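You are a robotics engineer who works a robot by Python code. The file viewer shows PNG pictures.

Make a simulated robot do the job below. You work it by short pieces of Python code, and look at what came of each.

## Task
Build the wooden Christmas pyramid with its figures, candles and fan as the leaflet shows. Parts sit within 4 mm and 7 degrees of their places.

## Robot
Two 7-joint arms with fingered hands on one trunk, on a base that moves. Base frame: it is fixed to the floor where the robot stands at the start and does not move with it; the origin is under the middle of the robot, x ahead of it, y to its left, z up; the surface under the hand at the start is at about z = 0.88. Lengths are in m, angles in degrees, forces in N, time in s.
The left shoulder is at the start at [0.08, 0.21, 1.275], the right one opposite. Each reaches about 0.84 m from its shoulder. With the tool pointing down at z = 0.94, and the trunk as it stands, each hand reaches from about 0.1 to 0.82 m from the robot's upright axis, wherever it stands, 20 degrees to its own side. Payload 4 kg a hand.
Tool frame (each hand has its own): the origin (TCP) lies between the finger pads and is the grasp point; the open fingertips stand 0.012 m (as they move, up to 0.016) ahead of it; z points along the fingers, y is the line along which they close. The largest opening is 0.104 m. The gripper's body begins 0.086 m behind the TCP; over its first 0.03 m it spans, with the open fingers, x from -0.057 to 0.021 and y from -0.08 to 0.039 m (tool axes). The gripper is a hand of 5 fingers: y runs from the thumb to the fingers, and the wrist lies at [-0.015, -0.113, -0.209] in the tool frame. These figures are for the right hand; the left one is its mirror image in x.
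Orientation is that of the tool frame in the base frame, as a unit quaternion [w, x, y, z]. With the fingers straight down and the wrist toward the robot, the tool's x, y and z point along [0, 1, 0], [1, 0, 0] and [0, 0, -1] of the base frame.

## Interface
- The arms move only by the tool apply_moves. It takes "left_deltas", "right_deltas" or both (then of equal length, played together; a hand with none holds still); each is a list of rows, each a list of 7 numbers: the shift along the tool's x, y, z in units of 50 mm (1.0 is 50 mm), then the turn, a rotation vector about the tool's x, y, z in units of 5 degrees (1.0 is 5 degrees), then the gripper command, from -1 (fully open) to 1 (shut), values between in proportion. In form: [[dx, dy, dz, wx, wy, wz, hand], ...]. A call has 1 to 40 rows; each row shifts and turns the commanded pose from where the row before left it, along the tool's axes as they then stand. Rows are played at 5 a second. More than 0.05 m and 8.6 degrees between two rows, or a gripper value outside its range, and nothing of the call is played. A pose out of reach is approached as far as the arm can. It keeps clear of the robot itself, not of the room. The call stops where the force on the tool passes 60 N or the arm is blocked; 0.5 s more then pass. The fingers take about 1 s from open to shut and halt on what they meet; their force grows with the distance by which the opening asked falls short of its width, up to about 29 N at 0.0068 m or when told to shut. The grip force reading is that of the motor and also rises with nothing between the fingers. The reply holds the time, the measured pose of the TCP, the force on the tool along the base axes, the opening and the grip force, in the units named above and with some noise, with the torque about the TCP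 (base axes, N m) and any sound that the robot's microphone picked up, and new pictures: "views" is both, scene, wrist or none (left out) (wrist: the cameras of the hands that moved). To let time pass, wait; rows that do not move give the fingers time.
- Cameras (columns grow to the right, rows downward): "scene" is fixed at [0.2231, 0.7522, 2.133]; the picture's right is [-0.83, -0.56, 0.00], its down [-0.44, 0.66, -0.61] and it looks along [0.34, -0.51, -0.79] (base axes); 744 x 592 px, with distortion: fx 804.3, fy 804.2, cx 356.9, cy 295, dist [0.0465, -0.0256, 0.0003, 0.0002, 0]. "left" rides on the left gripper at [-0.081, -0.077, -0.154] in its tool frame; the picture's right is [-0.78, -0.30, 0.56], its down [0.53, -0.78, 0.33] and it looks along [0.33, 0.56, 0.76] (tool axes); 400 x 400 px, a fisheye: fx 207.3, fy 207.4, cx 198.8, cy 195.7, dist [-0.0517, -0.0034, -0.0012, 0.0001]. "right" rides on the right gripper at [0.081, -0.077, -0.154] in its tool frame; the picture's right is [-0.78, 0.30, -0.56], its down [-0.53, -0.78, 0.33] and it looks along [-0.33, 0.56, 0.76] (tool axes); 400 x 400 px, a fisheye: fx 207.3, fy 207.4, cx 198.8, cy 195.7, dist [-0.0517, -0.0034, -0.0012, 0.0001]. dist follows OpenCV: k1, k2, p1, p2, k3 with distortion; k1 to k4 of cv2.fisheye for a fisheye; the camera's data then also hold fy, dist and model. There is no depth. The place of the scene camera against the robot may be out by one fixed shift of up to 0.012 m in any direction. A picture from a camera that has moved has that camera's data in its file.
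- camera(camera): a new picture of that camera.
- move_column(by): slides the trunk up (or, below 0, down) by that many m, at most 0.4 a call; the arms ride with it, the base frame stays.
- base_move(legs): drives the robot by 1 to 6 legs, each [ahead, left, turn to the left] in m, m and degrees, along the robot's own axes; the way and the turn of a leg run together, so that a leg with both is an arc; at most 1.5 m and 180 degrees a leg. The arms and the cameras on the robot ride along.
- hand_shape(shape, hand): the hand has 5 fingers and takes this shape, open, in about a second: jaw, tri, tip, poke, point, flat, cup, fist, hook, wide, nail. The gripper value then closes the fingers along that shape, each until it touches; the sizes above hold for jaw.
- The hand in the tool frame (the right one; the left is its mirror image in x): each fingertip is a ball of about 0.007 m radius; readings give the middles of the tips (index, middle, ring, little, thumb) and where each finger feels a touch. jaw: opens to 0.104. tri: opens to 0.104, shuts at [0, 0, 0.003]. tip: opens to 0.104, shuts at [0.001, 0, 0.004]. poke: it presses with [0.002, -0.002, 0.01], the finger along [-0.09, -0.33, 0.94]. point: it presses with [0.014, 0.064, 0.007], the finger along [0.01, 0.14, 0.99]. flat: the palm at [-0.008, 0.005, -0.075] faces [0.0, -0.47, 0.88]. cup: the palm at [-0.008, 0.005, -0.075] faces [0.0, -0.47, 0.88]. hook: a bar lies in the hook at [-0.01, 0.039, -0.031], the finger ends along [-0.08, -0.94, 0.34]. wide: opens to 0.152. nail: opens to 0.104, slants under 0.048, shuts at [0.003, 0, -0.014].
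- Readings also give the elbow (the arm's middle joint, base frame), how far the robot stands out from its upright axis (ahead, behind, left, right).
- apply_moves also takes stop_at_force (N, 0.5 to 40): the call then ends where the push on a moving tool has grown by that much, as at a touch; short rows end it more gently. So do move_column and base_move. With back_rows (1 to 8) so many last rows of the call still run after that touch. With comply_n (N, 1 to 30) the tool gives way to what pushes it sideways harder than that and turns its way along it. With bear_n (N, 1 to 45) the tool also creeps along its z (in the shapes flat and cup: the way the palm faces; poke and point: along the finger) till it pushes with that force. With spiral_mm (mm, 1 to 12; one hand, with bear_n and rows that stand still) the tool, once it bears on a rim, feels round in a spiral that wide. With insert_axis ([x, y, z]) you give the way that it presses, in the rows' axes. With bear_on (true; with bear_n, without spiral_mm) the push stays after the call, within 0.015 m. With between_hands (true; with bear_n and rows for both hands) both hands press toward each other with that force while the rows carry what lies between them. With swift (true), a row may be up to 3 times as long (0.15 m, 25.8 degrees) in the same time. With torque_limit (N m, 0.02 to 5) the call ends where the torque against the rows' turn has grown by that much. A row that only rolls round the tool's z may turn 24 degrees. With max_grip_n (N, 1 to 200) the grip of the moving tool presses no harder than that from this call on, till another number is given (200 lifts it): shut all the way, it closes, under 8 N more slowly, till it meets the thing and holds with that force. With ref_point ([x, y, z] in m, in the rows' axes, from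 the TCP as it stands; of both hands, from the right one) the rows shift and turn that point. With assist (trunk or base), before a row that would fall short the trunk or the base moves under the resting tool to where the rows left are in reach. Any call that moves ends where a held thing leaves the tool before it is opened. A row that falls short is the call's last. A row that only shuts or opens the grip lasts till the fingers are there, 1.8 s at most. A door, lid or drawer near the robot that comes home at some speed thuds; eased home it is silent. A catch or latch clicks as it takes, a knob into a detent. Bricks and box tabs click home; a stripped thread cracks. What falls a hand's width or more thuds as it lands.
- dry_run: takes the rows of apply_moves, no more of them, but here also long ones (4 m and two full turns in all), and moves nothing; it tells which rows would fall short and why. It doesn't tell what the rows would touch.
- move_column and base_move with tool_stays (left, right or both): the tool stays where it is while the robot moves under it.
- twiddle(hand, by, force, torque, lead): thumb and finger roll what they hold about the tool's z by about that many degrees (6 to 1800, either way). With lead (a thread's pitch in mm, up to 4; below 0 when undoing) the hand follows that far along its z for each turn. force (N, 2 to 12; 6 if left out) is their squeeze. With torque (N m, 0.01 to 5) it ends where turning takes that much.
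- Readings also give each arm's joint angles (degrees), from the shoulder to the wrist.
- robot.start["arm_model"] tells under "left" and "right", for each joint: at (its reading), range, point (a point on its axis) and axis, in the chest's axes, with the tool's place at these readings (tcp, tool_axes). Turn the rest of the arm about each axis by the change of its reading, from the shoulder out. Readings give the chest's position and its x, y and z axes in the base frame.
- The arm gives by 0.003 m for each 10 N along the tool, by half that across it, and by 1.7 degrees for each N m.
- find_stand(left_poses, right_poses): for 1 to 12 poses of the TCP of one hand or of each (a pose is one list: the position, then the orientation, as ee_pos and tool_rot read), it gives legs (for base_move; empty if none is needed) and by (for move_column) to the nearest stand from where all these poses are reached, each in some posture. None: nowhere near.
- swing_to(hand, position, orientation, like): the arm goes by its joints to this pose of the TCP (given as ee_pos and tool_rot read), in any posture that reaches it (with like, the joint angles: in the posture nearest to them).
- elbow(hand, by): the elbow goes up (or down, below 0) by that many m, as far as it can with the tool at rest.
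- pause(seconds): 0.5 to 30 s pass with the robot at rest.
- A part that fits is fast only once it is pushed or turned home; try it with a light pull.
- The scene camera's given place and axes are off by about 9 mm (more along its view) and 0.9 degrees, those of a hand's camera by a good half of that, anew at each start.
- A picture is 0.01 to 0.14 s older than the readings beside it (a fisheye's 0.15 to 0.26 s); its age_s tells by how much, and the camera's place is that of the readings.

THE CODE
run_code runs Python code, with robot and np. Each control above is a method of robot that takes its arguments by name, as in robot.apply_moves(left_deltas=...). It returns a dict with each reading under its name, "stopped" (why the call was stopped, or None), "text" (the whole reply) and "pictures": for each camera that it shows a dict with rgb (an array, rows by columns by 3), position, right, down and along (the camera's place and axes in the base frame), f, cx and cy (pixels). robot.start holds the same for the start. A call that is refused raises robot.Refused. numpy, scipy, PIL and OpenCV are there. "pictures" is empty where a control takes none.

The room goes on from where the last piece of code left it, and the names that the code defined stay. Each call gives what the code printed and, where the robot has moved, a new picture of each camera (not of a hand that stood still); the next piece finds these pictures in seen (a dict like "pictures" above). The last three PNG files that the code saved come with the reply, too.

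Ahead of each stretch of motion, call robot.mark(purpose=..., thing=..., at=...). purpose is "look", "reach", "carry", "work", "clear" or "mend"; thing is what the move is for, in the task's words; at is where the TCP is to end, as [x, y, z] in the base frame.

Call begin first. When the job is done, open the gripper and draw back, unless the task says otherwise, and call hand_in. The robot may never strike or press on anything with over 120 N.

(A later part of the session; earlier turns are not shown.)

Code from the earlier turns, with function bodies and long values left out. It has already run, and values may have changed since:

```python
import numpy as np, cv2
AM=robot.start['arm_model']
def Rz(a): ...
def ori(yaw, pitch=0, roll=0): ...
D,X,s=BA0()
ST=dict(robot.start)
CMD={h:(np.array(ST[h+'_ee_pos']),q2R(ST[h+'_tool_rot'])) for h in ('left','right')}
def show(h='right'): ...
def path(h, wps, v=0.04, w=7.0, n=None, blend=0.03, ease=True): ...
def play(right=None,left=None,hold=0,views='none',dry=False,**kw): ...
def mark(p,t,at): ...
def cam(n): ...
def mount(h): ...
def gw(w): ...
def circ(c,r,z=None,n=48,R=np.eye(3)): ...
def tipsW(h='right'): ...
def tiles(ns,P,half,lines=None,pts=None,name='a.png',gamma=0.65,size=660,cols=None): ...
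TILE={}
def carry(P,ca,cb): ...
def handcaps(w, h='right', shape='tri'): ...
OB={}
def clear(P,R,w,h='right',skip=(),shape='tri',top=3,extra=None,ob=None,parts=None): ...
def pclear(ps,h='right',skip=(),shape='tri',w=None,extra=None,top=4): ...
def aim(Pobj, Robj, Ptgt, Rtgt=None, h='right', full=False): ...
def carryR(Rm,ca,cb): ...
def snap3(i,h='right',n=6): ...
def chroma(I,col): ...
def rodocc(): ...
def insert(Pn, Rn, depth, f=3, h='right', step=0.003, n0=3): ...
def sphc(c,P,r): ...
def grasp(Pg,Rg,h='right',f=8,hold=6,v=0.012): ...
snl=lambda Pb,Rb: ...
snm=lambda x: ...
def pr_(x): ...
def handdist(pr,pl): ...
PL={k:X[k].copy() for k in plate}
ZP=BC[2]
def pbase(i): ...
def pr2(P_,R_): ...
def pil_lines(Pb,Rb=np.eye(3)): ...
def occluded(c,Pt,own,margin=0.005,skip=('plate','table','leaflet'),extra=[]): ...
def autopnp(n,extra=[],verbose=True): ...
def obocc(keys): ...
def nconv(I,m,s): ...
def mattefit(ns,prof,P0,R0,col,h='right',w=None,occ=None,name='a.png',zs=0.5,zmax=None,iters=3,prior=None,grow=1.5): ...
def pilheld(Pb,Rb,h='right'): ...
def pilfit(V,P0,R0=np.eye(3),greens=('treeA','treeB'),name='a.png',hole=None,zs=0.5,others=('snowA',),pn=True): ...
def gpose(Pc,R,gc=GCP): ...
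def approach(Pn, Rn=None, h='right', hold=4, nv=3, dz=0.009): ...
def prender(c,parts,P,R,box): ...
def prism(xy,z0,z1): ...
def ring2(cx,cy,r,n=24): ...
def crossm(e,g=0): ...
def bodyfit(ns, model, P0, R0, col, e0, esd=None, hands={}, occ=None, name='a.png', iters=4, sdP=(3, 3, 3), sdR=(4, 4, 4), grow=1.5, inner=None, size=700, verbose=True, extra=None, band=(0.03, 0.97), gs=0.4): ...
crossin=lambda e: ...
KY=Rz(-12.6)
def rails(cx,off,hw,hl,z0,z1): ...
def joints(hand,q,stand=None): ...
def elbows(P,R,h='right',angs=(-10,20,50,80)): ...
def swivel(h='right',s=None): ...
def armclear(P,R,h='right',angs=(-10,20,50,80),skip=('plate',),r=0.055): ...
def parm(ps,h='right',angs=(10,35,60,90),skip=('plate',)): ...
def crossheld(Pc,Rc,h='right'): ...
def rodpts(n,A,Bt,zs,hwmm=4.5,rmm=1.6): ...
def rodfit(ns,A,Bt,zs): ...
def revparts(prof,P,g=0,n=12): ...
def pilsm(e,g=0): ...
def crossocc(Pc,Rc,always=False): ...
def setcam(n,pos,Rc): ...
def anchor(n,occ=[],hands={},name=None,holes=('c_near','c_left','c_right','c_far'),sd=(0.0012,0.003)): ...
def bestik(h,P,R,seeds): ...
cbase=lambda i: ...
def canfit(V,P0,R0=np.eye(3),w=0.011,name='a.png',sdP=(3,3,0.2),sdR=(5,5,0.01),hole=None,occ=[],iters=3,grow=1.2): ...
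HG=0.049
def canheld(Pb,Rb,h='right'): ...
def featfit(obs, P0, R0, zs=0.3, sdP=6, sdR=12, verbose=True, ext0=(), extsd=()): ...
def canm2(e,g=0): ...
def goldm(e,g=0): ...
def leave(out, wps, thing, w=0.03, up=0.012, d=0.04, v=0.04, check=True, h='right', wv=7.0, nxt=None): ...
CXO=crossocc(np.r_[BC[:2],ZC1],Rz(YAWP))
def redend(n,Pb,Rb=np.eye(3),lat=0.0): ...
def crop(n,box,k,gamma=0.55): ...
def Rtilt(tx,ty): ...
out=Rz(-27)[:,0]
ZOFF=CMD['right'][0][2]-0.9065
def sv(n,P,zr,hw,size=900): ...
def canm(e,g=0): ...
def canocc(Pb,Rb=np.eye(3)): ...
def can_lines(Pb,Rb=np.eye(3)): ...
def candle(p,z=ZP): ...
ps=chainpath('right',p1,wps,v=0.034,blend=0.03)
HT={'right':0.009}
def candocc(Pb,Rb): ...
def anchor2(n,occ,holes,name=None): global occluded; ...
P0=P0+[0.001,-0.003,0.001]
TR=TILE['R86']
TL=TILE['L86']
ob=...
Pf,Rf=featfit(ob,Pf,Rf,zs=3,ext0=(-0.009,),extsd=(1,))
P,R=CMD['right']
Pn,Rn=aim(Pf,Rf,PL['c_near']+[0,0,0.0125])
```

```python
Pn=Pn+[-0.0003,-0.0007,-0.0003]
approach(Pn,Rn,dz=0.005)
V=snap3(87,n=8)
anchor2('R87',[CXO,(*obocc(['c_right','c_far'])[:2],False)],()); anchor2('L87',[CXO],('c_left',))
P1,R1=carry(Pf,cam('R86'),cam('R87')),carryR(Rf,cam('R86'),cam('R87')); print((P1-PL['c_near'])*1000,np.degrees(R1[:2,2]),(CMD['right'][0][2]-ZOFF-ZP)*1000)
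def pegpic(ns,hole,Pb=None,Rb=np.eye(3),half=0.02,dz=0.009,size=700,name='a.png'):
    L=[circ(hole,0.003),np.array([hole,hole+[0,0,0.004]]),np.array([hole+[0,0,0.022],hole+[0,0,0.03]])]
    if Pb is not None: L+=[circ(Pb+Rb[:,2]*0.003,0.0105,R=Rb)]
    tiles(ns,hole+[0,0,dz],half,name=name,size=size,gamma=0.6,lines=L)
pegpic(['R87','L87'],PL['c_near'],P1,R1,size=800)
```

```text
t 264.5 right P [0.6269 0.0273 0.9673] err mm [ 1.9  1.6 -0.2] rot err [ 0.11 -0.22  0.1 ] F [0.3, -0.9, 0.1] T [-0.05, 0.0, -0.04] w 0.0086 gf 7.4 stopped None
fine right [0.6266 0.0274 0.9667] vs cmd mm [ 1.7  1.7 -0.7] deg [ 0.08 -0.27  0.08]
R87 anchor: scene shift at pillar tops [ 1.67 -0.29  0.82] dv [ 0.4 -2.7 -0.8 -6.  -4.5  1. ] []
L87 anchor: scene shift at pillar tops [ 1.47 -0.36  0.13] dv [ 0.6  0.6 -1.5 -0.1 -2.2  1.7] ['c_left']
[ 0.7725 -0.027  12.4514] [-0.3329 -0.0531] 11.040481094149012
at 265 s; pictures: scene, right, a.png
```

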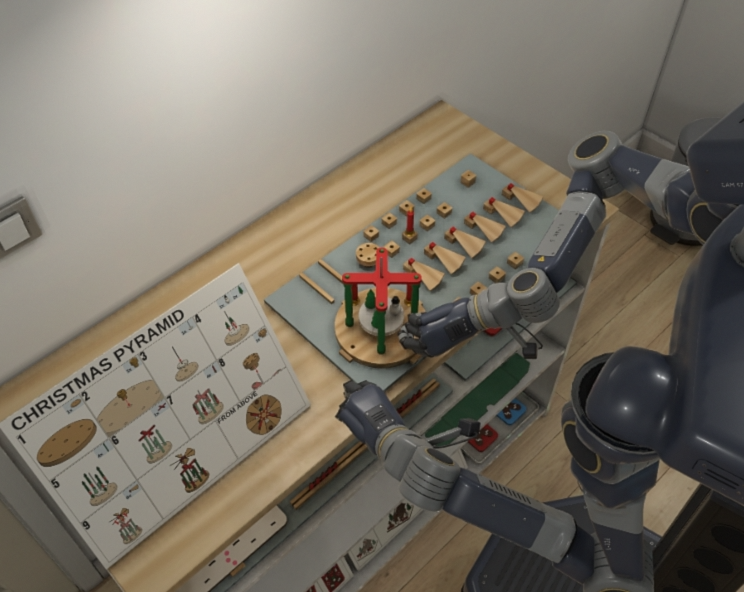

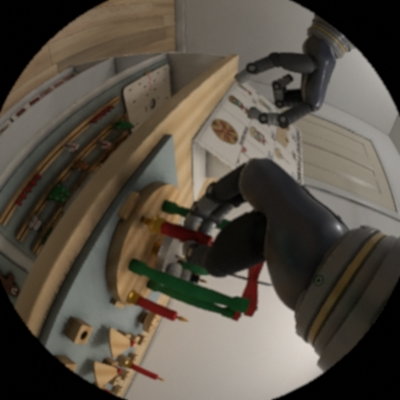

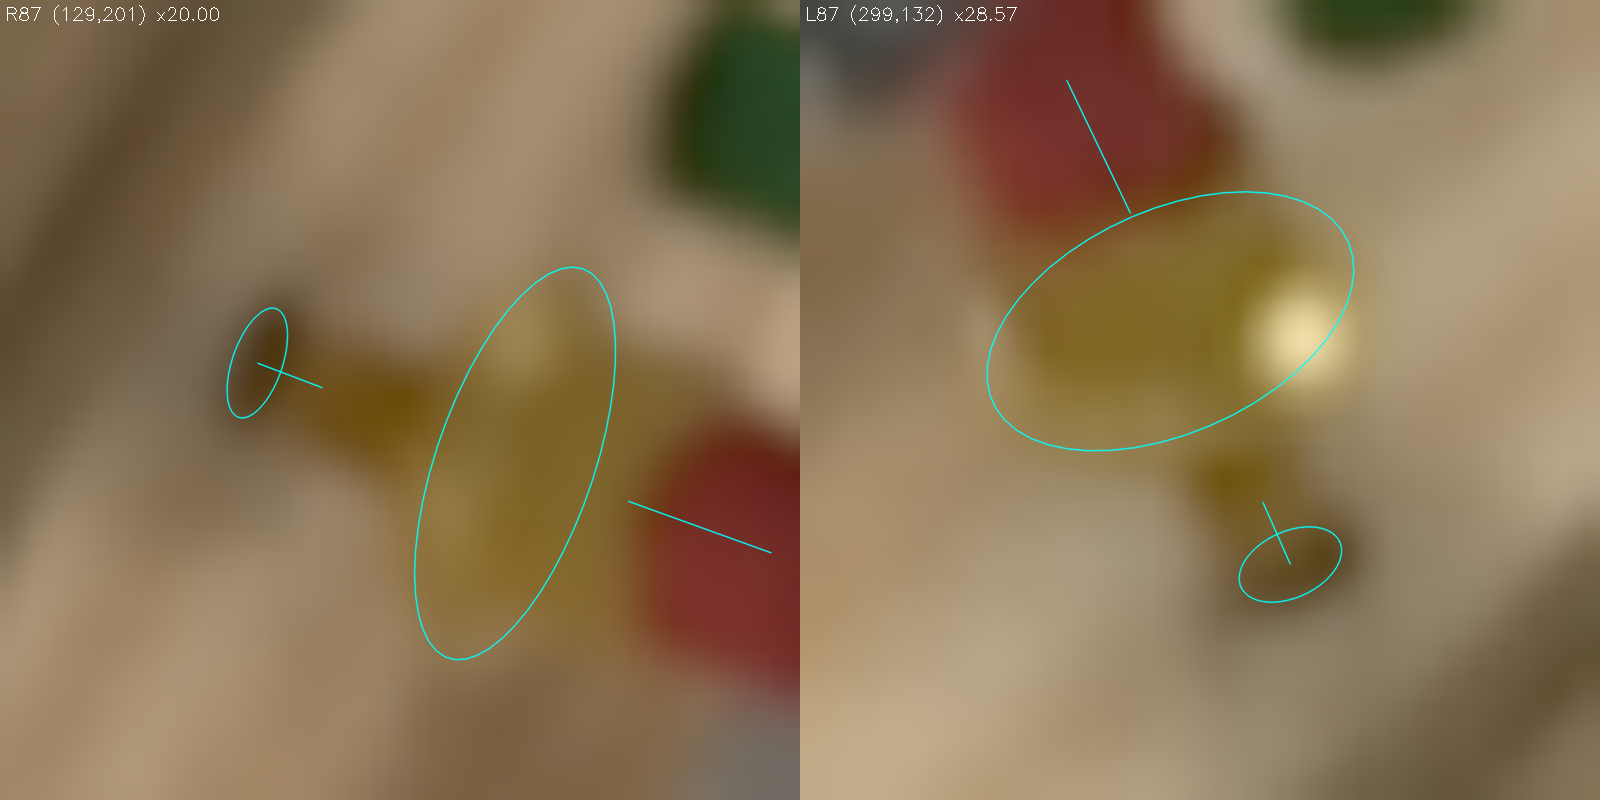

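```python
import inspect, time
P,R=CMD['right']
mark('carry','candle',P+[-0.0007,0,-0.0128])
r=insert(P+[-0.0007,0,0],R,0.0128,f=2.5,n0=1,step=0.002)
print(r['stopped'])
ns=snap3(88)
pegpic(ns[:2],PL['c_near'])
```

```text
t 266.7 right P [0.6254 0.0285 0.9548] err mm [-0.5  1.1  0.9] rot err [ 0.08  0.04 -0.08] F [-0.2, -0.4, -0.3] T [0.02, 0.01, -0.01] w 0.0086 gf 6.8 stopped None
below aim mm 11.9 [[0.007, 0.0081, 0.0042], [-0.009, 0.0071, 0.0043], [-0.0254, -0.0054, -0.0645], [-0.0372, -0.0042, -0.07], [-0.0009, -0.0162, 0.0032]] [[0.0056, 0.0045, 0.0065], [-0.008, 0.0029, 0.0032], None, None, [-0.0012, -0.0099, 0.0028]]
None
fine right [0.6253 0.0276 0.9548] vs cmd mm [-0.6  0.3  0.9] deg [ 0.03  0.03 -0.04]
at 267 s; pictures: scene, right, a.png
```

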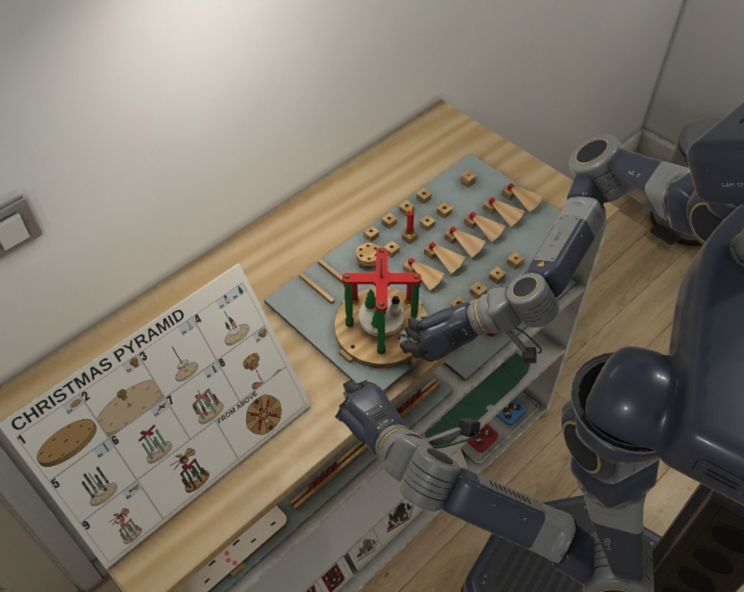

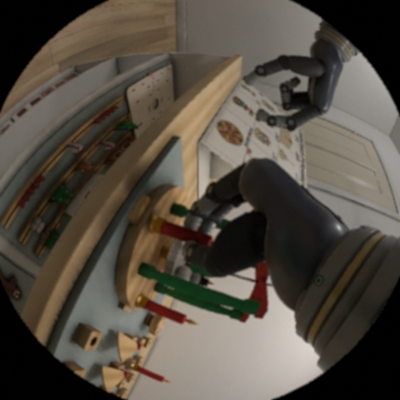

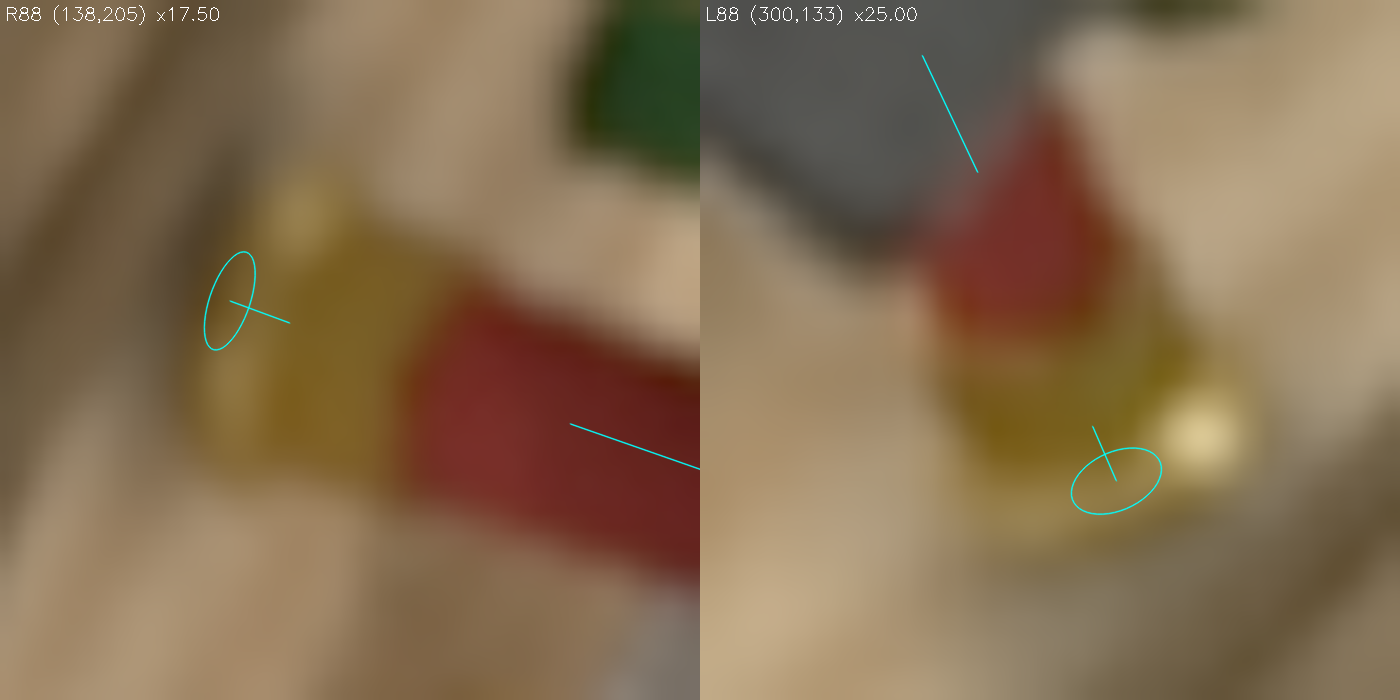

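```python
holes=[k for k in globals() if 'hole' in k.lower()]; print(holes)
try:
    print(globals()['holes'])
except Exception as e: print(e)
tiles(['R88','L88'],PL['c_near']+[0,0,0.02],0.045,lines=can_lines(PL['c_near']),name='a.png',size=700,gamma=0.6)
```

```text
[]
[]
at 267 s; pictures: a.png
```

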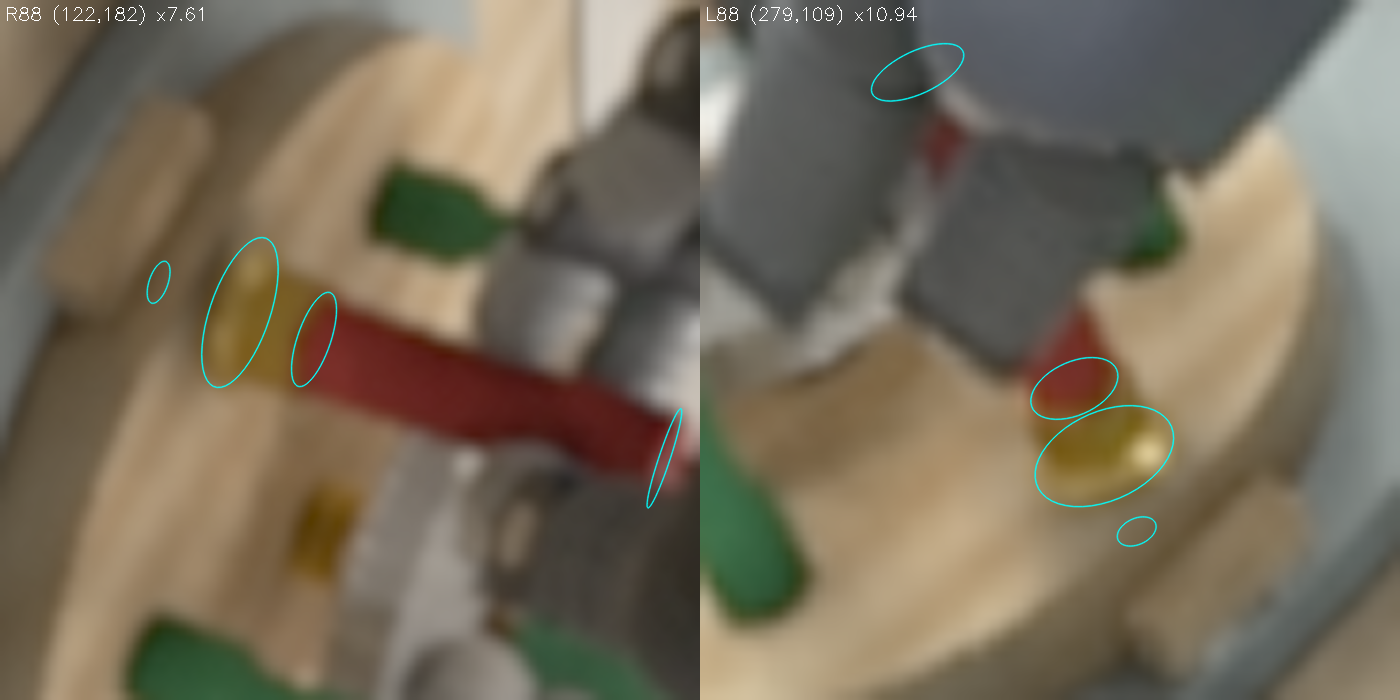

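```python
OB['c_near']=candle(PL['c_near'])
print(OB.keys()); print({k:v for k,v in ST.items() if 'joint' in k or 'elbow' in k or 'chest' in k})
```

```text
dict_keys(['can2', 'spindle', 'plate', 'table', 'hub', 'blade1', 'blade2', 'blade3', 'blade4', 'blade5', 'blade6', 'treeA', 'snowA', 'treeB', 'leaflet', 'p_fl', 'p_fr', 'p_nl', 'p_nr', 'cross', 'c_right', 'c_far', 'c_near'])
{'left_joint angles': [-28.1, -13.7, 49.4, 118.7, 54.6, -60.1, -46.0], 'left_elbow': [0.1601, 0.2385, 0.989], 'right_joint angles': [26.7, 60.5, -113.3, 108.2, -6.1, -58.5, 13.8], 'right_elbow': [0.4675, -0.349, 1.1353], 'chest position': [0.1631, -0.0, 1.279], 'chest axes': [[1.0, -0.0014, -0.0018], [0.0014, 1.0, -0.0002], [0.0018, 0.0002, 1.0]], "left joints allow a turn about the tool's z of": [50.0, -120.0], "right joints allow a turn about the tool's z of": [200.0, -220.0]}
at 267 s; pictures: none, as the robot has not moved
```

```python
qr=np.array(ST['right_joint angles']); ql=np.array(ST['left_joint angles'])
rng=np.random.default_rng(0); rgR=np.array(AM['right']['range']); rgL=np.array(AM['left']['range']); print(rgR.T, rgL.T)
seedsR=[qr]+[rng.uniform(rgR[:,0],rgR[:,1]) for _ in range(5)]
hole=PL['c_left']
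for yaw in (-30,-10,8,20,35,50,80):
  for pitch,roll in ((0,-45),(0,-30),(0,0),(0,30),(30,0),(30,-30),(-20,0)):
    R=ori(yaw,pitch,roll); P=gpose(hole+[0,0,0.049],R)
    cl=clear(P,R,0.013,'right',skip=('plate',),top=2)
    if cl[0][0]<0: continue
    m,q=bestik('right',P,R,seedsR[:3])
    mp,mr=mount('right'); cp=P+R@mp; v=cp-hole
    print(yaw,pitch,roll,cl,m and round(m),None if q is None else q.round(),'cam az',round(np.degrees(np.arctan2(v[1],v[0]))),'el',round(np.degrees(np.arctan2(v[2],np.hypot(*v[:2])))))
```

```text
[[-107.  -66. -147.    2. -164. -115. -172.]
 [ 107.  124.  147.  147.  164.  115.  172.]] [[-107.  -66. -147.    2. -164. -115. -172.]
 [ 107.  124.  147.  147.  164.  115.  172.]]
-30 0 -45 [(14.3, 'p_fl', 'middle'), (19.1, 'leaflet', 'camera')] None None cam az 84 el 29
-30 0 -30 [(10.1, 'p_fl', 'ring'), (10.6, 'cross', 'little')] None None cam az 87 el 41
-30 30 -30 [(15.0, 'p_nl', 'little'), (17.3, 'cross', 'little')] None None cam az 97 el 27
-10 0 -45 [(21.8, 'p_fl', 'middle'), (25.2, 'cross', 'little')] None None cam az 104 el 29
-10 0 -30 [(10.0, 'p_fl', 'little'), (12.7, 'cross', 'little')] 28 [-57.  66.  47.  30. -88. -81.  40.] cam az 107 el 41
-10 30 -30 [(6.6, 'p_nl', 'little'), (12.8, 'cross', 'little')] 33 [-61.  50.  22.  38. -90. -82.  65.] cam az 117 el 27
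8 0 -45 [(18.2, 'p_nl', 'thumb'), (25.8, 'p_fl', 'middle')] 32 [-60.  59.  35.  34. -84. -78.  24.] cam az 122 el 29
8 0 -30 [(13.3, 'p_fl', 'little'), (15.9, 'p_nl', 'thumb')] 42 [-63.  55.  41.  51. -72. -73.  17.] cam az 125 el 41
8 30 -30 [(1.1, 'cross', 'palm'), (1.4, 'p_nl', 'little')] 44 [-54.  34.   4.  62. -72. -71.  50.] cam az 135 el 27
20 0 -45 [(13.0, 'p_nl', 'thumb'), (25.0, 'spindle', 'thumb')] 42 [-61.  49.  26.  50. -70. -73.  11.] cam az 134 el 29
20 0 -30 [(11.4, 'p_nl', 'thumb'), (17.5, 'p_fl', 'little')] 44 [-60.  47.  30.  61. -56. -71.   5.] cam az 137 el 41
35 0 -45 [(6.9, 'p_nl', 'thumb'), (22.4, 'treeB', 'thumb')] 46 [-54.  38.  11.  65. -51. -69.  -3.] cam az 149 el 29
35 0 -30 [(3.8, 'p_nl', 'thumb'), (14.8, 'cross', 'thumb')] 46 [-53.  40.  19.  71. -37. -69. -10.] cam az 152 el 41
35 -20 0 [(0.0, 'p_fl', 'little'), (2.0, 'cross', 'palm')] 41 [ -6.  73. -74.  47.  62. -74.  17.] cam az 137 el 70
50 -20 0 [(10.7, 'p_fl', 'little'), (11.2, 'cross', 'palm')] 42 [ -7.  73. -72.  45.  66. -73.  -1.] cam az 152 el 70
80 -20 0 [(18.7, 'treeB', 'thumb'), (23.3, 'cross', 'thumb')] 35 [-10.  74. -69.  37.  74. -76. -37.] cam az -178 el 70
at 267 s; pictures: none, as the robot has not moved
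```

```python
Rpl=ori(12,0,-45); Ppl=gpose(hole+[0,0,0.049+0.012],Rpl)
def armcaps(P,R,h,ang):
    W,Es,(S,d,dn,out)=elbows(P,R,h,(ang,)); E=Es[0]
    return np.vstack([np.linspace(W,E,10),np.linspace(E,S,8)]),np.r_[np.full(10,0.055),np.full(8,0.06)]
Sr,rr_,Nr=handcaps(0.013,'right'); Ar=Sr@Rpl.T+Ppl
print('right wrist',elbows(Ppl,Rpl,'right',(10,35,60))[:2])
Sl,rl,Nl=handcaps(0.036,'left'); mpL,mrL=mount('left')
ARs=[armcaps(Ppl,Rpl,'right',a) for a in (20,50,80)]
Aall=np.vstack([Ar]+[a[0] for a in ARs]); rall=np.r_[rr_,np.concatenate([a[1] for a in ARs])]
def seg_clear(c0,Pt,A,r):
    d=c0-Pt; L=np.linalg.norm(d); d/=L; t=np.clip((A-Pt)@d,0.004,L-0.015); return (np.linalg.norm(A-Pt-np.outer(t,d),axis=1)-r).min()
res=[]
for it in range(60000):
    az=rng.uniform(160,186); el=rng.uniform(12,35); dist=rng.uniform(0.17,0.36)
    cp=hole+dist*np.array([np.cos(np.radians(az))*np.cos(np.radians(el)),np.sin(np.radians(az))*np.cos(np.radians(el)),np.sin(np.radians(el))])
    y,p,ro=rng.uniform(-90,40),rng.uniform(-10,80),rng.uniform(-60,60); R=ori(y,p,ro); P=cp-R@mpL
    v=(R@mrL).T@(hole-cp)/dist
    if v[2]<np.cos(np.radians(42)): continue
    A=Sl@R.T+P
    if seg_clear(cp,hole,A[~np.isin(Nl,['camera','bracket'])],rl[~np.isin(Nl,['camera','bracket'])])<0.012: continue
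    dd=(np.linalg.norm(A[::2,None]-Aall[None,::2],axis=2)-rl[::2,None]-rall[None,::2]).min()
    if dd<0.035: continue
    cl=clear(P,R,0.036,'left',top=1)
    if cl[0][0]<25: continue
    res.append((dist,az,el,y,p,ro,dd,cl[0][0],P))
    if len(res)>600: break
res.sort(key=lambda t:t[0]/np.sin(np.radians(t[1]-126)))
for t in res[:25]: print(np.round(t[:8],3),t[8].round(3))
print(it,len(res))
```

```text
right wrist (array([0.5796, 0.192 , 1.1281]), [array([ 0.4039, -0.0476,  1.0833]), array([ 0.4454, -0.0757,  1.1032]), array([ 0.4801, -0.0912,  1.1415])])
[  0.326 183.23   12.531  16.04   48.558   9.388   0.05   25.6  ] [0.52  0.205 0.943]
[  0.331 183.789  17.707  30.69   46.55   -9.589   0.042  32.1  ] [0.525 0.193 0.949]
[  0.334 182.591  12.17   11.21   57.021   4.737   0.041  40.   ] [0.536 0.188 0.961]
[  0.334 181.546  12.259   2.443  48.255  15.472   0.042  32.9  ] [0.533 0.196 0.95 ]
[  0.354 185.863  18.37   16.801  33.85    7.621   0.039  29.6  ] [0.492 0.183 0.943]
[  0.346 182.963  14.067  21.007  57.257 -18.589   0.037  32.3  ] [0.548 0.154 0.962]
[  0.343 181.742  15.927  -3.037  19.8    35.692   0.047  45.6  ] [0.496 0.219 0.953]
[  0.354 183.27   13.226  21.877  62.434  -7.805   0.041  38.7  ] [0.52  0.182 0.98 ]
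[  0.341 179.224  17.923  -1.8    31.569  13.118   0.038  26.7  ] [0.533 0.193 0.939]
[  0.343 179.662  18.888   8.214  42.487 -12.029   0.038  29.7  ] [0.556 0.152 0.945]
[  0.35  181.035  14.183 -13.911   3.905  40.258   0.047  29.7  ] [0.497 0.21  0.932]
[  0.352 180.446  15.915 -14.542  27.762  20.709   0.04   25.3  ] [0.531 0.172 0.936]
[  0.35  178.485  21.826  23.355  38.675  -2.604   0.043  46.8  ] [0.51  0.219 0.961]
[  0.349 177.351  13.141  18.755  56.305  -7.559   0.038  38.1  ] [0.529 0.209 0.959]
[  0.353 177.887  21.592  34.924  41.459 -45.48    0.037  39.5  ] [0.559 0.143 0.962]
[  0.351 177.475  24.565   9.033  21.174   0.424   0.037  27.9  ] [0.512 0.194 0.937]
[  0.358 178.32   25.404  24.588  29.773 -39.263   0.037  38.3  ] [0.548 0.12  0.95 ]
[  0.355 176.367  16.517  14.108  46.019  -9.348   0.036  31.   ] [0.533 0.196 0.948]
[  0.358 174.216  23.568  31.434  30.249 -15.303   0.051  29.   ] [0.503 0.224 0.941]
[  0.356 173.866  13.097  -4.798  42.817  20.323   0.036  38.3  ] [0.519 0.234 0.954]
[  0.36  174.439  13.342  11.739  47.918   3.915   0.052  29.9  ] [0.51  0.235 0.947]
[  0.36  171.97   24.182  25.346  33.168 -57.454   0.036  35.4  ] [0.564 0.11  0.969]
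[  0.359 170.456  22.208  34.472  36.997 -24.967   0.036  35.2  ] [0.523 0.235 0.949]
[  0.359 170.241  27.731  -0.887  -0.187   9.443   0.044  32.7  ] [0.483 0.237 0.934]
[  0.359 165.558  25.787  24.309  20.031 -55.225   0.04   36.2  ] [0.553 0.138 0.943]
59999 26
at 267 s; pictures: none, as the robot has not moved
```

```python
mpR,mrR=mount('right'); own=~np.isin(Nl,['camera','bracket'])
def searchL(Ppl,Rpl,tgt,azr,elr,dr,N=40000,sw=(20,50,80),wr=0.013,offmax=42,yr=(-130,40),pr=(-30,80),rr=(-70,70),ddmin=0.03,clmin=25,shapeR='tri',occ=None):
    Sr,rr_,Nr=handcaps(wr,'right',shapeR); Ar=Sr@Rpl.T+Ppl; ARs=[armcaps(Ppl,Rpl,'right',a) for a in sw]
    Aall=np.vstack([Ar]+[a[0] for a in ARs]); rall=np.r_[rr_,np.concatenate([a[1] for a in ARs])]
    v=Ppl+Rpl@mpR-tgt; azR=np.degrees(np.arctan2(v[1],v[0])); res=[]
    for it in range(N):
        az=rng.uniform(*azr); el=rng.uniform(*elr); dist=rng.uniform(*dr)
        cp=tgt+dist*np.array([np.cos(np.radians(az))*np.cos(np.radians(el)),np.sin(np.radians(az))*np.cos(np.radians(el)),np.sin(np.radians(el))])
        y,p,ro=rng.uniform(*yr),rng.uniform(*pr),rng.uniform(*rr); R=ori(y,p,ro); P=cp-R@mpL
        v=(R@mrL).T@(tgt-cp)/dist
        if v[2]<np.cos(np.radians(offmax)) or P[2]<0.91: continue
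        A=Sl@R.T+P
        if seg_clear(cp,tgt,A[own],rl[own])<0.012: continue
        if seg_clear(cp,tgt,Aall,rall)<0.006: continue
        dd=(np.linalg.norm(A[::3,None]-Aall[None,::3],axis=2)-rl[::3,None]-rall[None,::3]).min()
        if dd<ddmin: continue
        cl=clear(P,R,0.036,'left',top=1)
        if cl[0][0]<clmin: continue
        res.append((dist/abs(np.sin(np.radians(az-azR))),dist,az,el,y,p,ro,dd,cl[0][0],P))
    res.sort(key=lambda t:t[0]); return res,azR
for yaw in (12,25,33):
    R_=ori(yaw,0,-45); P_=gpose(hole+[0,0,0.061],R_)
    res,azR=searchL(P_,R_,hole,(80,115),(12,38),(0.17,0.36),N=40000)
    print('yaw',yaw,'azR',round(azR),len(res)); k=0
    for t in res[:30]:
        m,q=bestik('left',t[9],ori(*t[4:7]),[ql,np.array(AM['left']['at'])])
        if m and m>8: print(np.round(t[:9],3),t[9].round(3),round(m),q.round()); k+=1
        if k>4: break
```

```text
yaw 12 azR 126 57
[   0.799    0.335  101.472   31.062 -127.209   11.23    60.693    0.032   40.9  ] [0.754 0.193 1.089] 25 [  43.   57.  -44.   58.  111.  -90. -139.]
[   0.827    0.337  102.211   33.402 -122.794   13.653   63.094    0.052   40.9  ] [0.765 0.196 1.113] 28 [  43.   55.  -39.   61.  109.  -87. -135.]
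[   0.84     0.35   101.671   35.591 -105.048   32.121   35.43     0.068   25.   ] [0.783 0.213 1.084] 25 [  37.   62.  -38.   43.  110.  -90. -113.]
[   0.855    0.338  102.985   19.885 -128.417   22.179   63.584    0.039   37.6  ] [0.74  0.225 1.054] 17 [  43.   53.  -40.   46.  115.  -98. -146.]
[   0.871    0.354  102.288   32.91  -126.072    0.237   63.611    0.033   50.6  ] [0.751 0.204 1.103] 29 [  48.   57.  -47.   67.  107.  -86. -142.]
yaw 25 azR 139 72
[   0.525    0.334   99.734   24.559 -124.09    20.686   64.82     0.067   27.6  ] [0.772 0.223 1.08 ] 21 [  40.   55.  -34.   46.  111.  -94. -143.]
[   0.549    0.319  103.681   27.851 -123.155   46.713   43.88     0.038   31.8  ] [0.739 0.184 1.074] 10 [  32.   58.  -33.   32.  120. -105. -122.]
[  0.575   0.355 101.138  37.267 -55.463 -18.919 -57.389   0.075  34.8  ] [0.606 0.287 0.952] 9 [  43.   67.  -83.   31.  115. -106.  -38.]
[  0.575   0.359 100.589  36.052 -85.18   53.079   0.162   0.069  26.2  ] [0.761 0.202 1.087] 10 [  28.   66.  -25.   19.  111. -105.  -97.]
[   0.583    0.334  104.332   32.273 -110.275   44.323   38.214    0.059   34.   ] [0.762 0.198 1.088] 19 [  35.   57.  -32.   41.  115.  -96. -113.]
yaw 33 azR 147 92
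[   0.455    0.336   99.706   29.853 -120.095   33.705   34.833    0.033   29.4  ] [0.749 0.194 1.05 ] 11 [  32.   65.  -44.   29.  116. -104. -125.]
[   0.48     0.325  104.635   25.017 -123.387   47.269   51.232    0.058   39.3  ] [0.745 0.205 1.078] 12 [  35.   55.  -29.   34.  119. -103. -124.]
[   0.48     0.298  108.818   31.876 -117.095   19.472   62.452    0.031   41.   ] [0.759 0.174 1.09 ] 34 [  42.   46.  -37.   68.  105.  -81. -130.]
[   0.481    0.345  101.559   37.869 -113.987   29.111   33.742    0.04    34.1  ] [0.76  0.184 1.083] 20 [  36.   65.  -46.   43.  114.  -95. -115.]
[   0.484    0.353  100.397   36.692 -122.603    2.54    61.299    0.064   42.4  ] [0.773 0.198 1.118] 31 [  44.   60.  -45.   64.  106.  -84. -136.]
at 267 s; pictures: none, as the robot has not moved
```

```python
for (y,p,ro,P_) in ((2,48,15,(0.533,0.196,0.95)),(-3,20,36,(0.496,0.219,0.953)),(-14.5,28,21,(0.531,0.172,0.94)),(-8,36,20,(0.53,0.185,0.948)),(-14,28,21,(0.525,0.178,0.945))):
    R_=ori(y,p,ro); P_=np.array(P_); m,q=bestik('left',P_,R_,[ql]); cp=P_+R_@mpL; v=cp-hole; vv=(R_@mrL).T@(-v/np.linalg.norm(v))
    A=Sl@R_.T+P_; dd=(np.linalg.norm(A[:,None]-Aall[None],axis=2)-rl[:,None]-rall[None]).min()
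    print(y,p,ro,m,None if q is None else q.round(),'cam',cp.round(3),'az',np.degrees(np.arctan2(v[1],v[0])).round(),'off',np.degrees(np.arccos(vv[2])).round(),'own',round(seg_clear(cp,hole,A[own],rl[own]),3),'r',round(seg_clear(cp,hole,Aall,rall),3),'dd',round(dd,3),clear(P_,R_,0.036,'left',top=1))
print(cbase(2),X.get('can2'),KY)
HG=0.049; Rg=ori(48,0,-46); Pg=gpose(cbase(2)+[0,0,HG],Rg); zh=Rg[:,2]*[1,1,0]; zh/=np.linalg.norm(zh)
Ppre=Pg-zh*0.028+[0,0,0.006]
out=Rz(KY)@[-1,0,0]
ps,n1=leave(out,[(np.array([0.60,-0.06,0.99]),ori(68,0,-50),gw(0.036)),(np.array([0.68,-0.15,0.985]),ori(52,0,-47),None),(Ppre,Rg,gw(0.036))],'candle',w=0.03,up=0.012,d=0.04)
print(play(right=ps,dry=True))
print(clear(Pg,Rg,0.036,skip=('can2',)))
```

```text
2 48 15 26.096320037415133 [-24. -40.  -7. 115.  77.  45. -84.] cam [0.39  0.072 0.978] az -179.0 off 34.0 own 0.061 r 0.049 dd 0.042 [(32.9, 'table', 'thumb')]
-3 20 36 19.864213789937125 [-16. -33. -19. 127. -71. -64.  34.] cam [0.389 0.068 0.999] az -178.0 off 41.0 own 0.061 r 0.048 dd 0.044 [(45.3, 'table', 'thumb')]
-14.5 28 21 20.528395493428093 [-26. -38.  -2. 126. -54. -37.  39.] cam [0.38  0.075 1.005] az -179.0 off 21.0 own 0.059 r 0.048 dd 0.036 [(29.0, 'table', 'thumb')]
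-8 36 20 23.43824073248514 [-31. -40.  -2. 124. -76. -41.  66.] cam [0.382 0.075 0.997] az -179.0 off 27.0 own 0.06 r 0.048 dd 0.038 [(34.3, 'table', 'thumb')]
-14 28 21 18.96103735939147 [-26. -40.  -1. 128. -54. -37.  40.] cam [0.375 0.08  1.01 ] az 180.0 off 23.0 own 0.059 r 0.047 dd 0.035 [(34.0, 'table', 'thumb')]
[ 0.779  -0.2189  0.9065] None [[ 0.9759  0.2181  0.    ]
 [-0.2181  0.9759 -0.    ]
 [-0.      0.      1.    ]]
Traceback (most recent call last):
  File "code175", line 8, in <module>
    out=Rz(KY)@[-1,0,0]
        ~~^^^^
  File "code6", line 27, in Rz
    def Rz(a): return Rot.from_euler('z',a,degrees=True).as_matrix()
                      ~~~~~~~~~~~~~~^^^^^^^^^^^^^^^^^^^^
ValueError: Expected `angles` parameter to have shape (N, 1), got (3, 3).
at 267 s; pictures: none, as the robot has not moved
```

```python
out=KY@[-1,0,0]
ps,n1=leave(out,[(np.array([0.60,-0.06,0.99]),ori(68,0,-50),gw(0.036)),(np.array([0.68,-0.15,0.985]),ori(52,0,-47),None),(Ppre,Rg,gw(0.036))],'candle',w=0.03,up=0.012,d=0.04)
print(play(right=ps,dry=True))
print(clear(Pg,Rg,0.036,skip=('can2',)))
PLp,RLp=np.array([0.531,0.172,0.943]),ori(-14.5,29,20)
pl=path('left',[(PLp,RLp)],n=len(ps)-n1)
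print(play(left=pl,dry=True)); print(pclear(pl,'left'),min(handdist(ps[n1:],pl)))
print(OB['table'],{k:v for k,v in ST.items() if 'stands' in k})
```

```text
5 15 [(3.0, 'c_near', 'thumb', 0), (9.1, 'p_nr', 'middle', 9), (14.2, 'cross', 'middle', 9), (17.3, 'c_right', 'index', 11), (18.9, 'p_nl', 'middle', 0), (19.0, 'can2', 'middle', 14)] (34, 'table', 10, 0)
every row is in reach
right fingertips at the last pose, as now bent (base frame): [[0.761, -0.19, 0.955], [0.769, -0.198, 0.967], [0.732, -0.181, 1.027], [0.736, -0.184, 1.039], [0.749, -0.211, 0.962]]
[(43.0, 'blade2', 'thumb'), (49.6, 'hub', 'index'), (50.4, 'blade3', 'thumb')]
every row is in reach
left fingertips at the last pose, as now bent (base frame): [[0.553, 0.158, 0.949], [0.555, 0.175, 0.954], [0.497, 0.184, 0.993], [0.494, 0.194, 1.001], [0.51, 0.177, 0.928]]
[(31.7, 'table', 'thumb', 9), (118.3, 'leaflet', 'middle', 0), (123.2, 'plate', 'index', 7), (127.2, 'p_nl', 'index', 4)] 108
[(0.75, -0.15, 0.8, 0.889, 0.6)] {'stands out': [0.486, 0.27, 0.371, 0.409]}
at 267 s; pictures: scene
```

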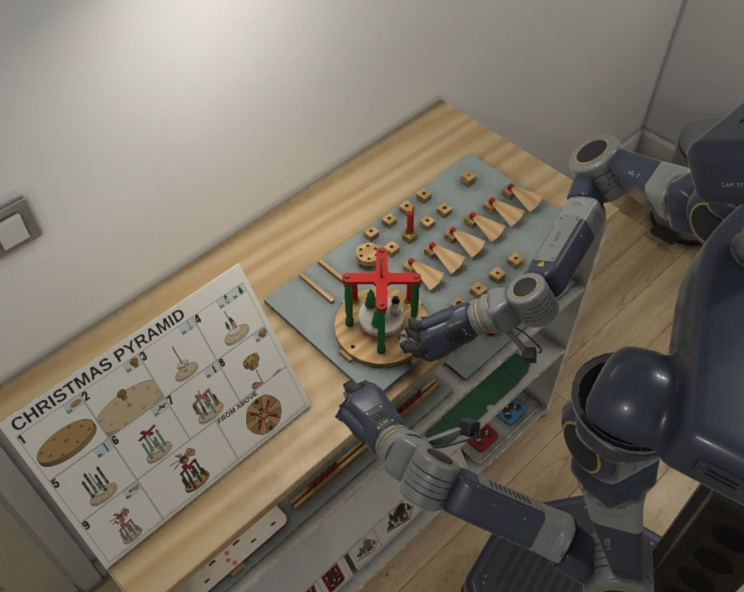

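```python
ps,n1=leave(out,[(np.array([0.578,-0.065,0.99]),ori(68,0,-50),gw(0.036)),(np.array([0.675,-0.16,0.985]),ori(52,0,-47),None),(Ppre,Rg,gw(0.036))],'candle',w=0.03,up=0.012,d=0.04)
pl=path('left',[(PLp,RLp)],n=len(ps)-n1)
mark('clear','candle',ps[n1-1][0]); r=play(right=ps[:n1],max_grip_n=10); print(r['stopped'])
mark('reach','candle',Pg); r=play(right=ps[n1:],left=pl,hold=4); show('right'); show('left'); print(swivel())
ns=snap3(89)
tiles(['R89','S89'],cbase(2)+[0,0,0.035],0.06,lines=can_lines(cbase(2)),size=700,gamma=0.6)
```

```text
5 16 [(3.0, 'c_near', 'thumb', 0), (18.9, 'p_nl', 'middle', 0), (19.0, 'can2', 'middle', 15), (24.8, 'p_nr', 'middle', 10), (27.2, 'cross', 'middle', 10), (28.9, 'c_right', 'index', 11)] (34, 'table', 10, 0)
None
t 272.9 right P [ 0.76   -0.1964  0.9611] err mm [ 3.   1.3 -2.8] rot err [-0.28  0.22  0.21] F [0.2, 0.5, -0.3] T [0.02, -0.01, 0.0] w 0.0356 gf 0.0 stopped None
t 272.9 left P [0.5295 0.1715 0.9434] err mm [-1.5 -0.5  0.4] rot err [-0.23 -0.07 -0.06] F [0.0, -0.5, 0.3] T [0.01, 0.03, -0.01] w 0.0365 gf 0.0 stopped None
86
fine right [ 0.76   -0.1966  0.9627] vs cmd mm [ 3.   1.1 -1.3] deg [-0.34  0.16  0.19]
at 273 s; pictures: scene, right, left, a.png
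```

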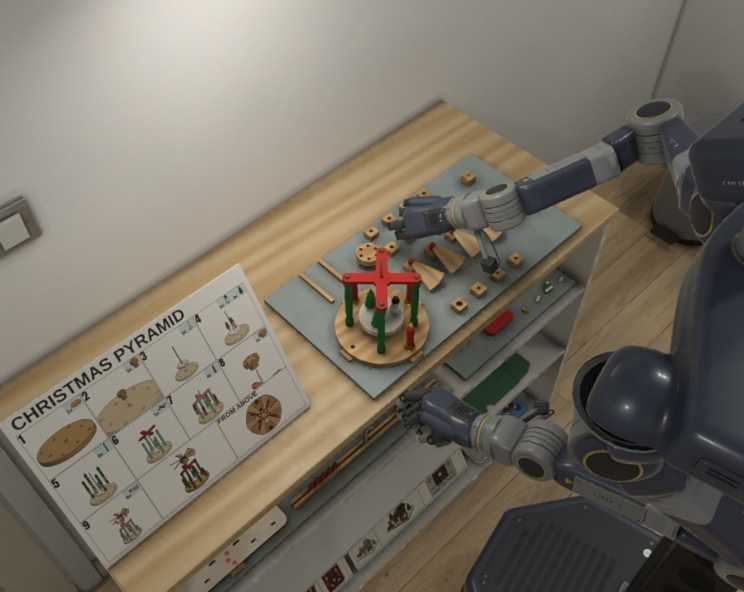

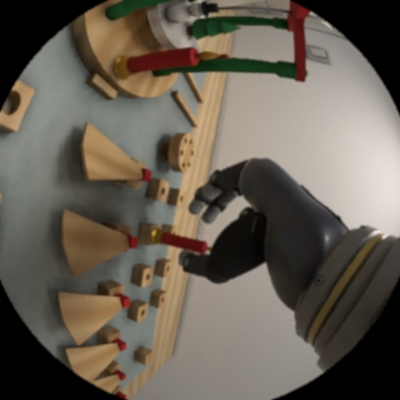

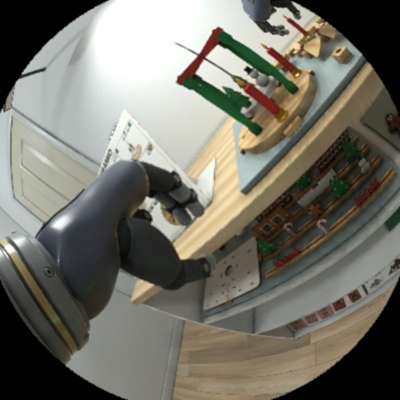

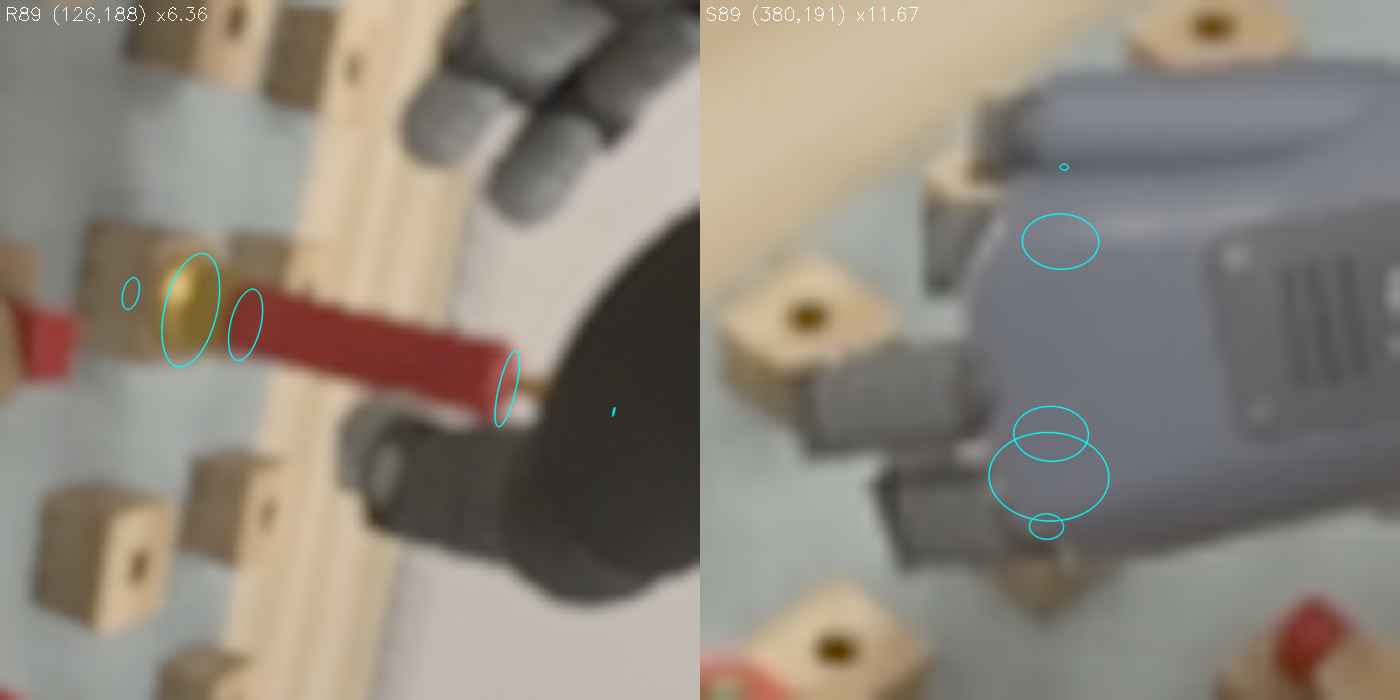

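```python
Pc,Rc=canfit(['R89','S88','S87'],cbase(2),w=0.036,sdP=(3,3,0.5),sdR=(1,1,0.01))
print(Pc,(Pc-cbase(2))*1000)
```

```text
fit P [ 0.7773 -0.2169  0.9064] shift [-1.62  1.97 -0.07] tilt [-0.13 -0.33] yaw -0.0 e [0.] g [-0.04  0.    0.  ] sd [1.08 0.48 0.33 0.46 0.86 0.01] cost 8.9
[ 0.7773 -0.2169  0.9064] [-1.6227  1.9719 -0.0705]
at 273 s; pictures: a.png
```

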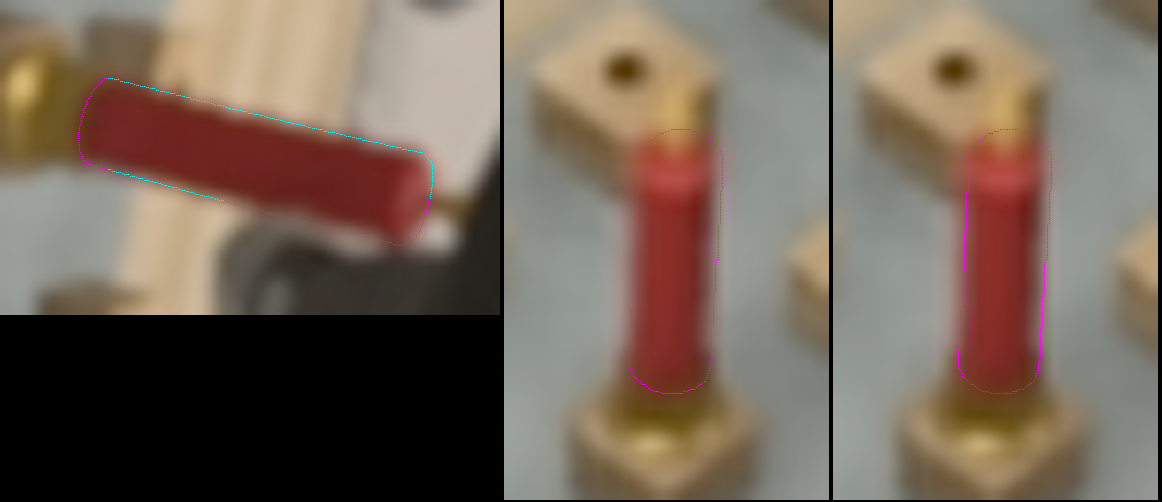

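```python
Pc=np.array([0.778,-0.217,0.9065]); Pg=gpose(Pc+[0,0,HG],Rg)
mark('reach','candle',Pg)
r=grasp(Pg,Rg,f=10,hold=6)
ns=snap3(90)
print(tipsW('right'))
tiles(['R90'],Pc+[0,0,0.03],0.06,lines=can_lines(Pc),size=800,gamma=0.6)
```

```text
t 277.1 right P [ 0.7741 -0.2147  0.9575] err mm [-2.7 -0.1 -0.4] rot err [ 0.24 -0.18 -0.41] F [-0.1, 0.0, -0.1] T [0.0, -0.05, 0.03] w 0.0071 gf 10.0 stopped None
[[0.0096, 0.0094, 0.0038], [-0.0084, 0.0119, 0.0041], [-0.025, -0.0055, -0.0644], [-0.0367, -0.0057, -0.07], [-0.0001, -0.0107, 0.003]] [[0.0064, 0.0052, 0.006], [-0.0073, 0.008, 0.0023], None, None, [-0.0009, -0.0065, 0.0043]]
fine right [ 0.7743 -0.2152  0.9577] vs cmd mm [-2.5 -0.6 -0.3] deg [ 0.24 -0.15 -0.35]
[[ 0.7777 -0.2056  0.9482]
 [ 0.7888 -0.2123  0.9609]
 [ 0.749  -0.2     1.0204]
 [ 0.7519 -0.203   1.0327]
 [ 0.7687 -0.2246  0.9556]]
at 277 s; pictures: scene, right, a.png
```

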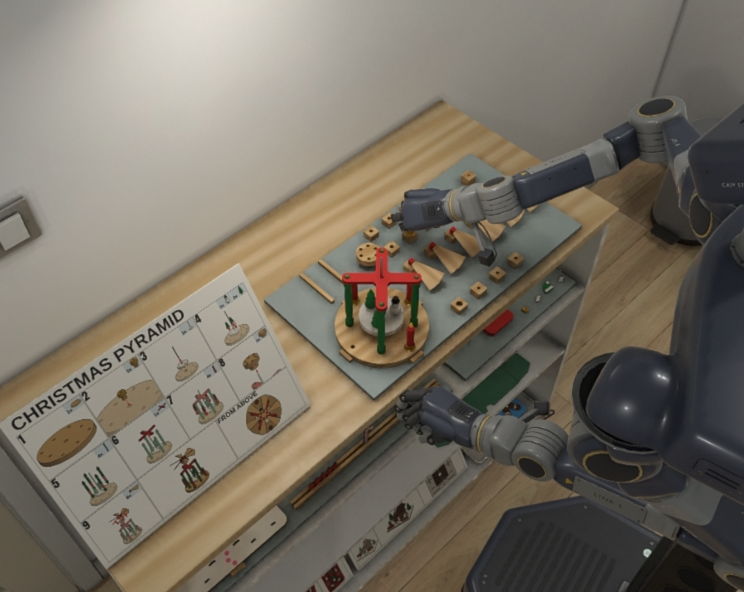

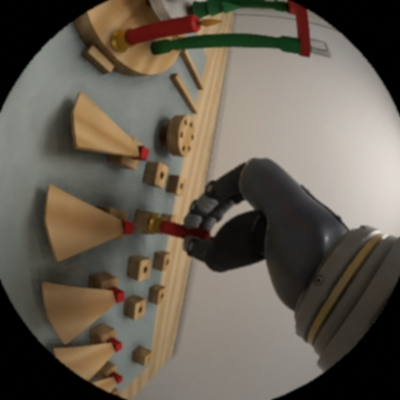

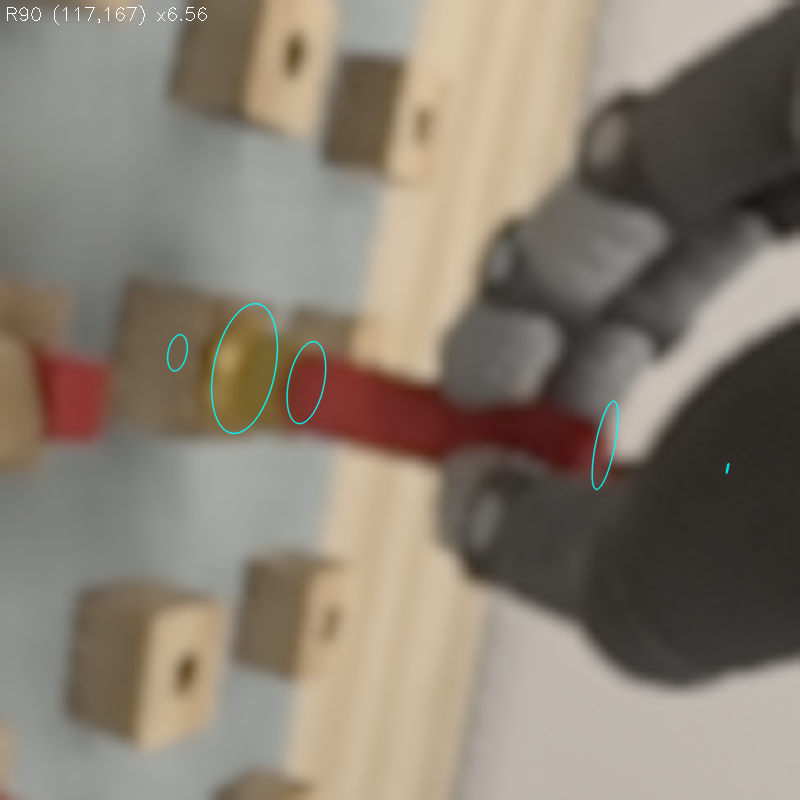

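```python
P,R=CMD['right']
tc=np.array([t for t in ST['right_touch'] if t is not None])@R.T+P; tp=tipsW('right')[[0,1,4]]
print(tc.round(4)); nrm=(tc-tp); nrm/=np.linalg.norm(nrm,axis=1)[:,None]; print(nrm.round(2)); print((tc+nrm*0.0058).round(4))
Pc1,Rc1=canfit(['R90'],Pc,w=0.009,sdP=(1.5,1.5,0.3),sdR=(1,1,0.01))
ZOFF=P[2]-Pc1[2]; print(ZOFF)
```

```text
[[ 0.7777 -0.2112  0.9489]
 [ 0.7846 -0.2138  0.9613]
 [ 0.7727 -0.2225  0.9553]]
[[-0.   -0.99  0.13]
 [-0.94 -0.34  0.1 ]
 [ 0.88  0.47 -0.07]]
[[ 0.7777 -0.217   0.9497]
 [ 0.7792 -0.2158  0.9619]
 [ 0.7778 -0.2198  0.9549]]
fit P [ 0.7758 -0.2178  0.9063] shift [-2.25 -0.79 -0.19] tilt [-0.33 -0.84] yaw -0.0 e [0.] g [-0.03] sd [1.05 0.34 0.25 0.31 0.81 0.01] cost 17.8
0.05134774663960606
at 277 s; pictures: a.png
```

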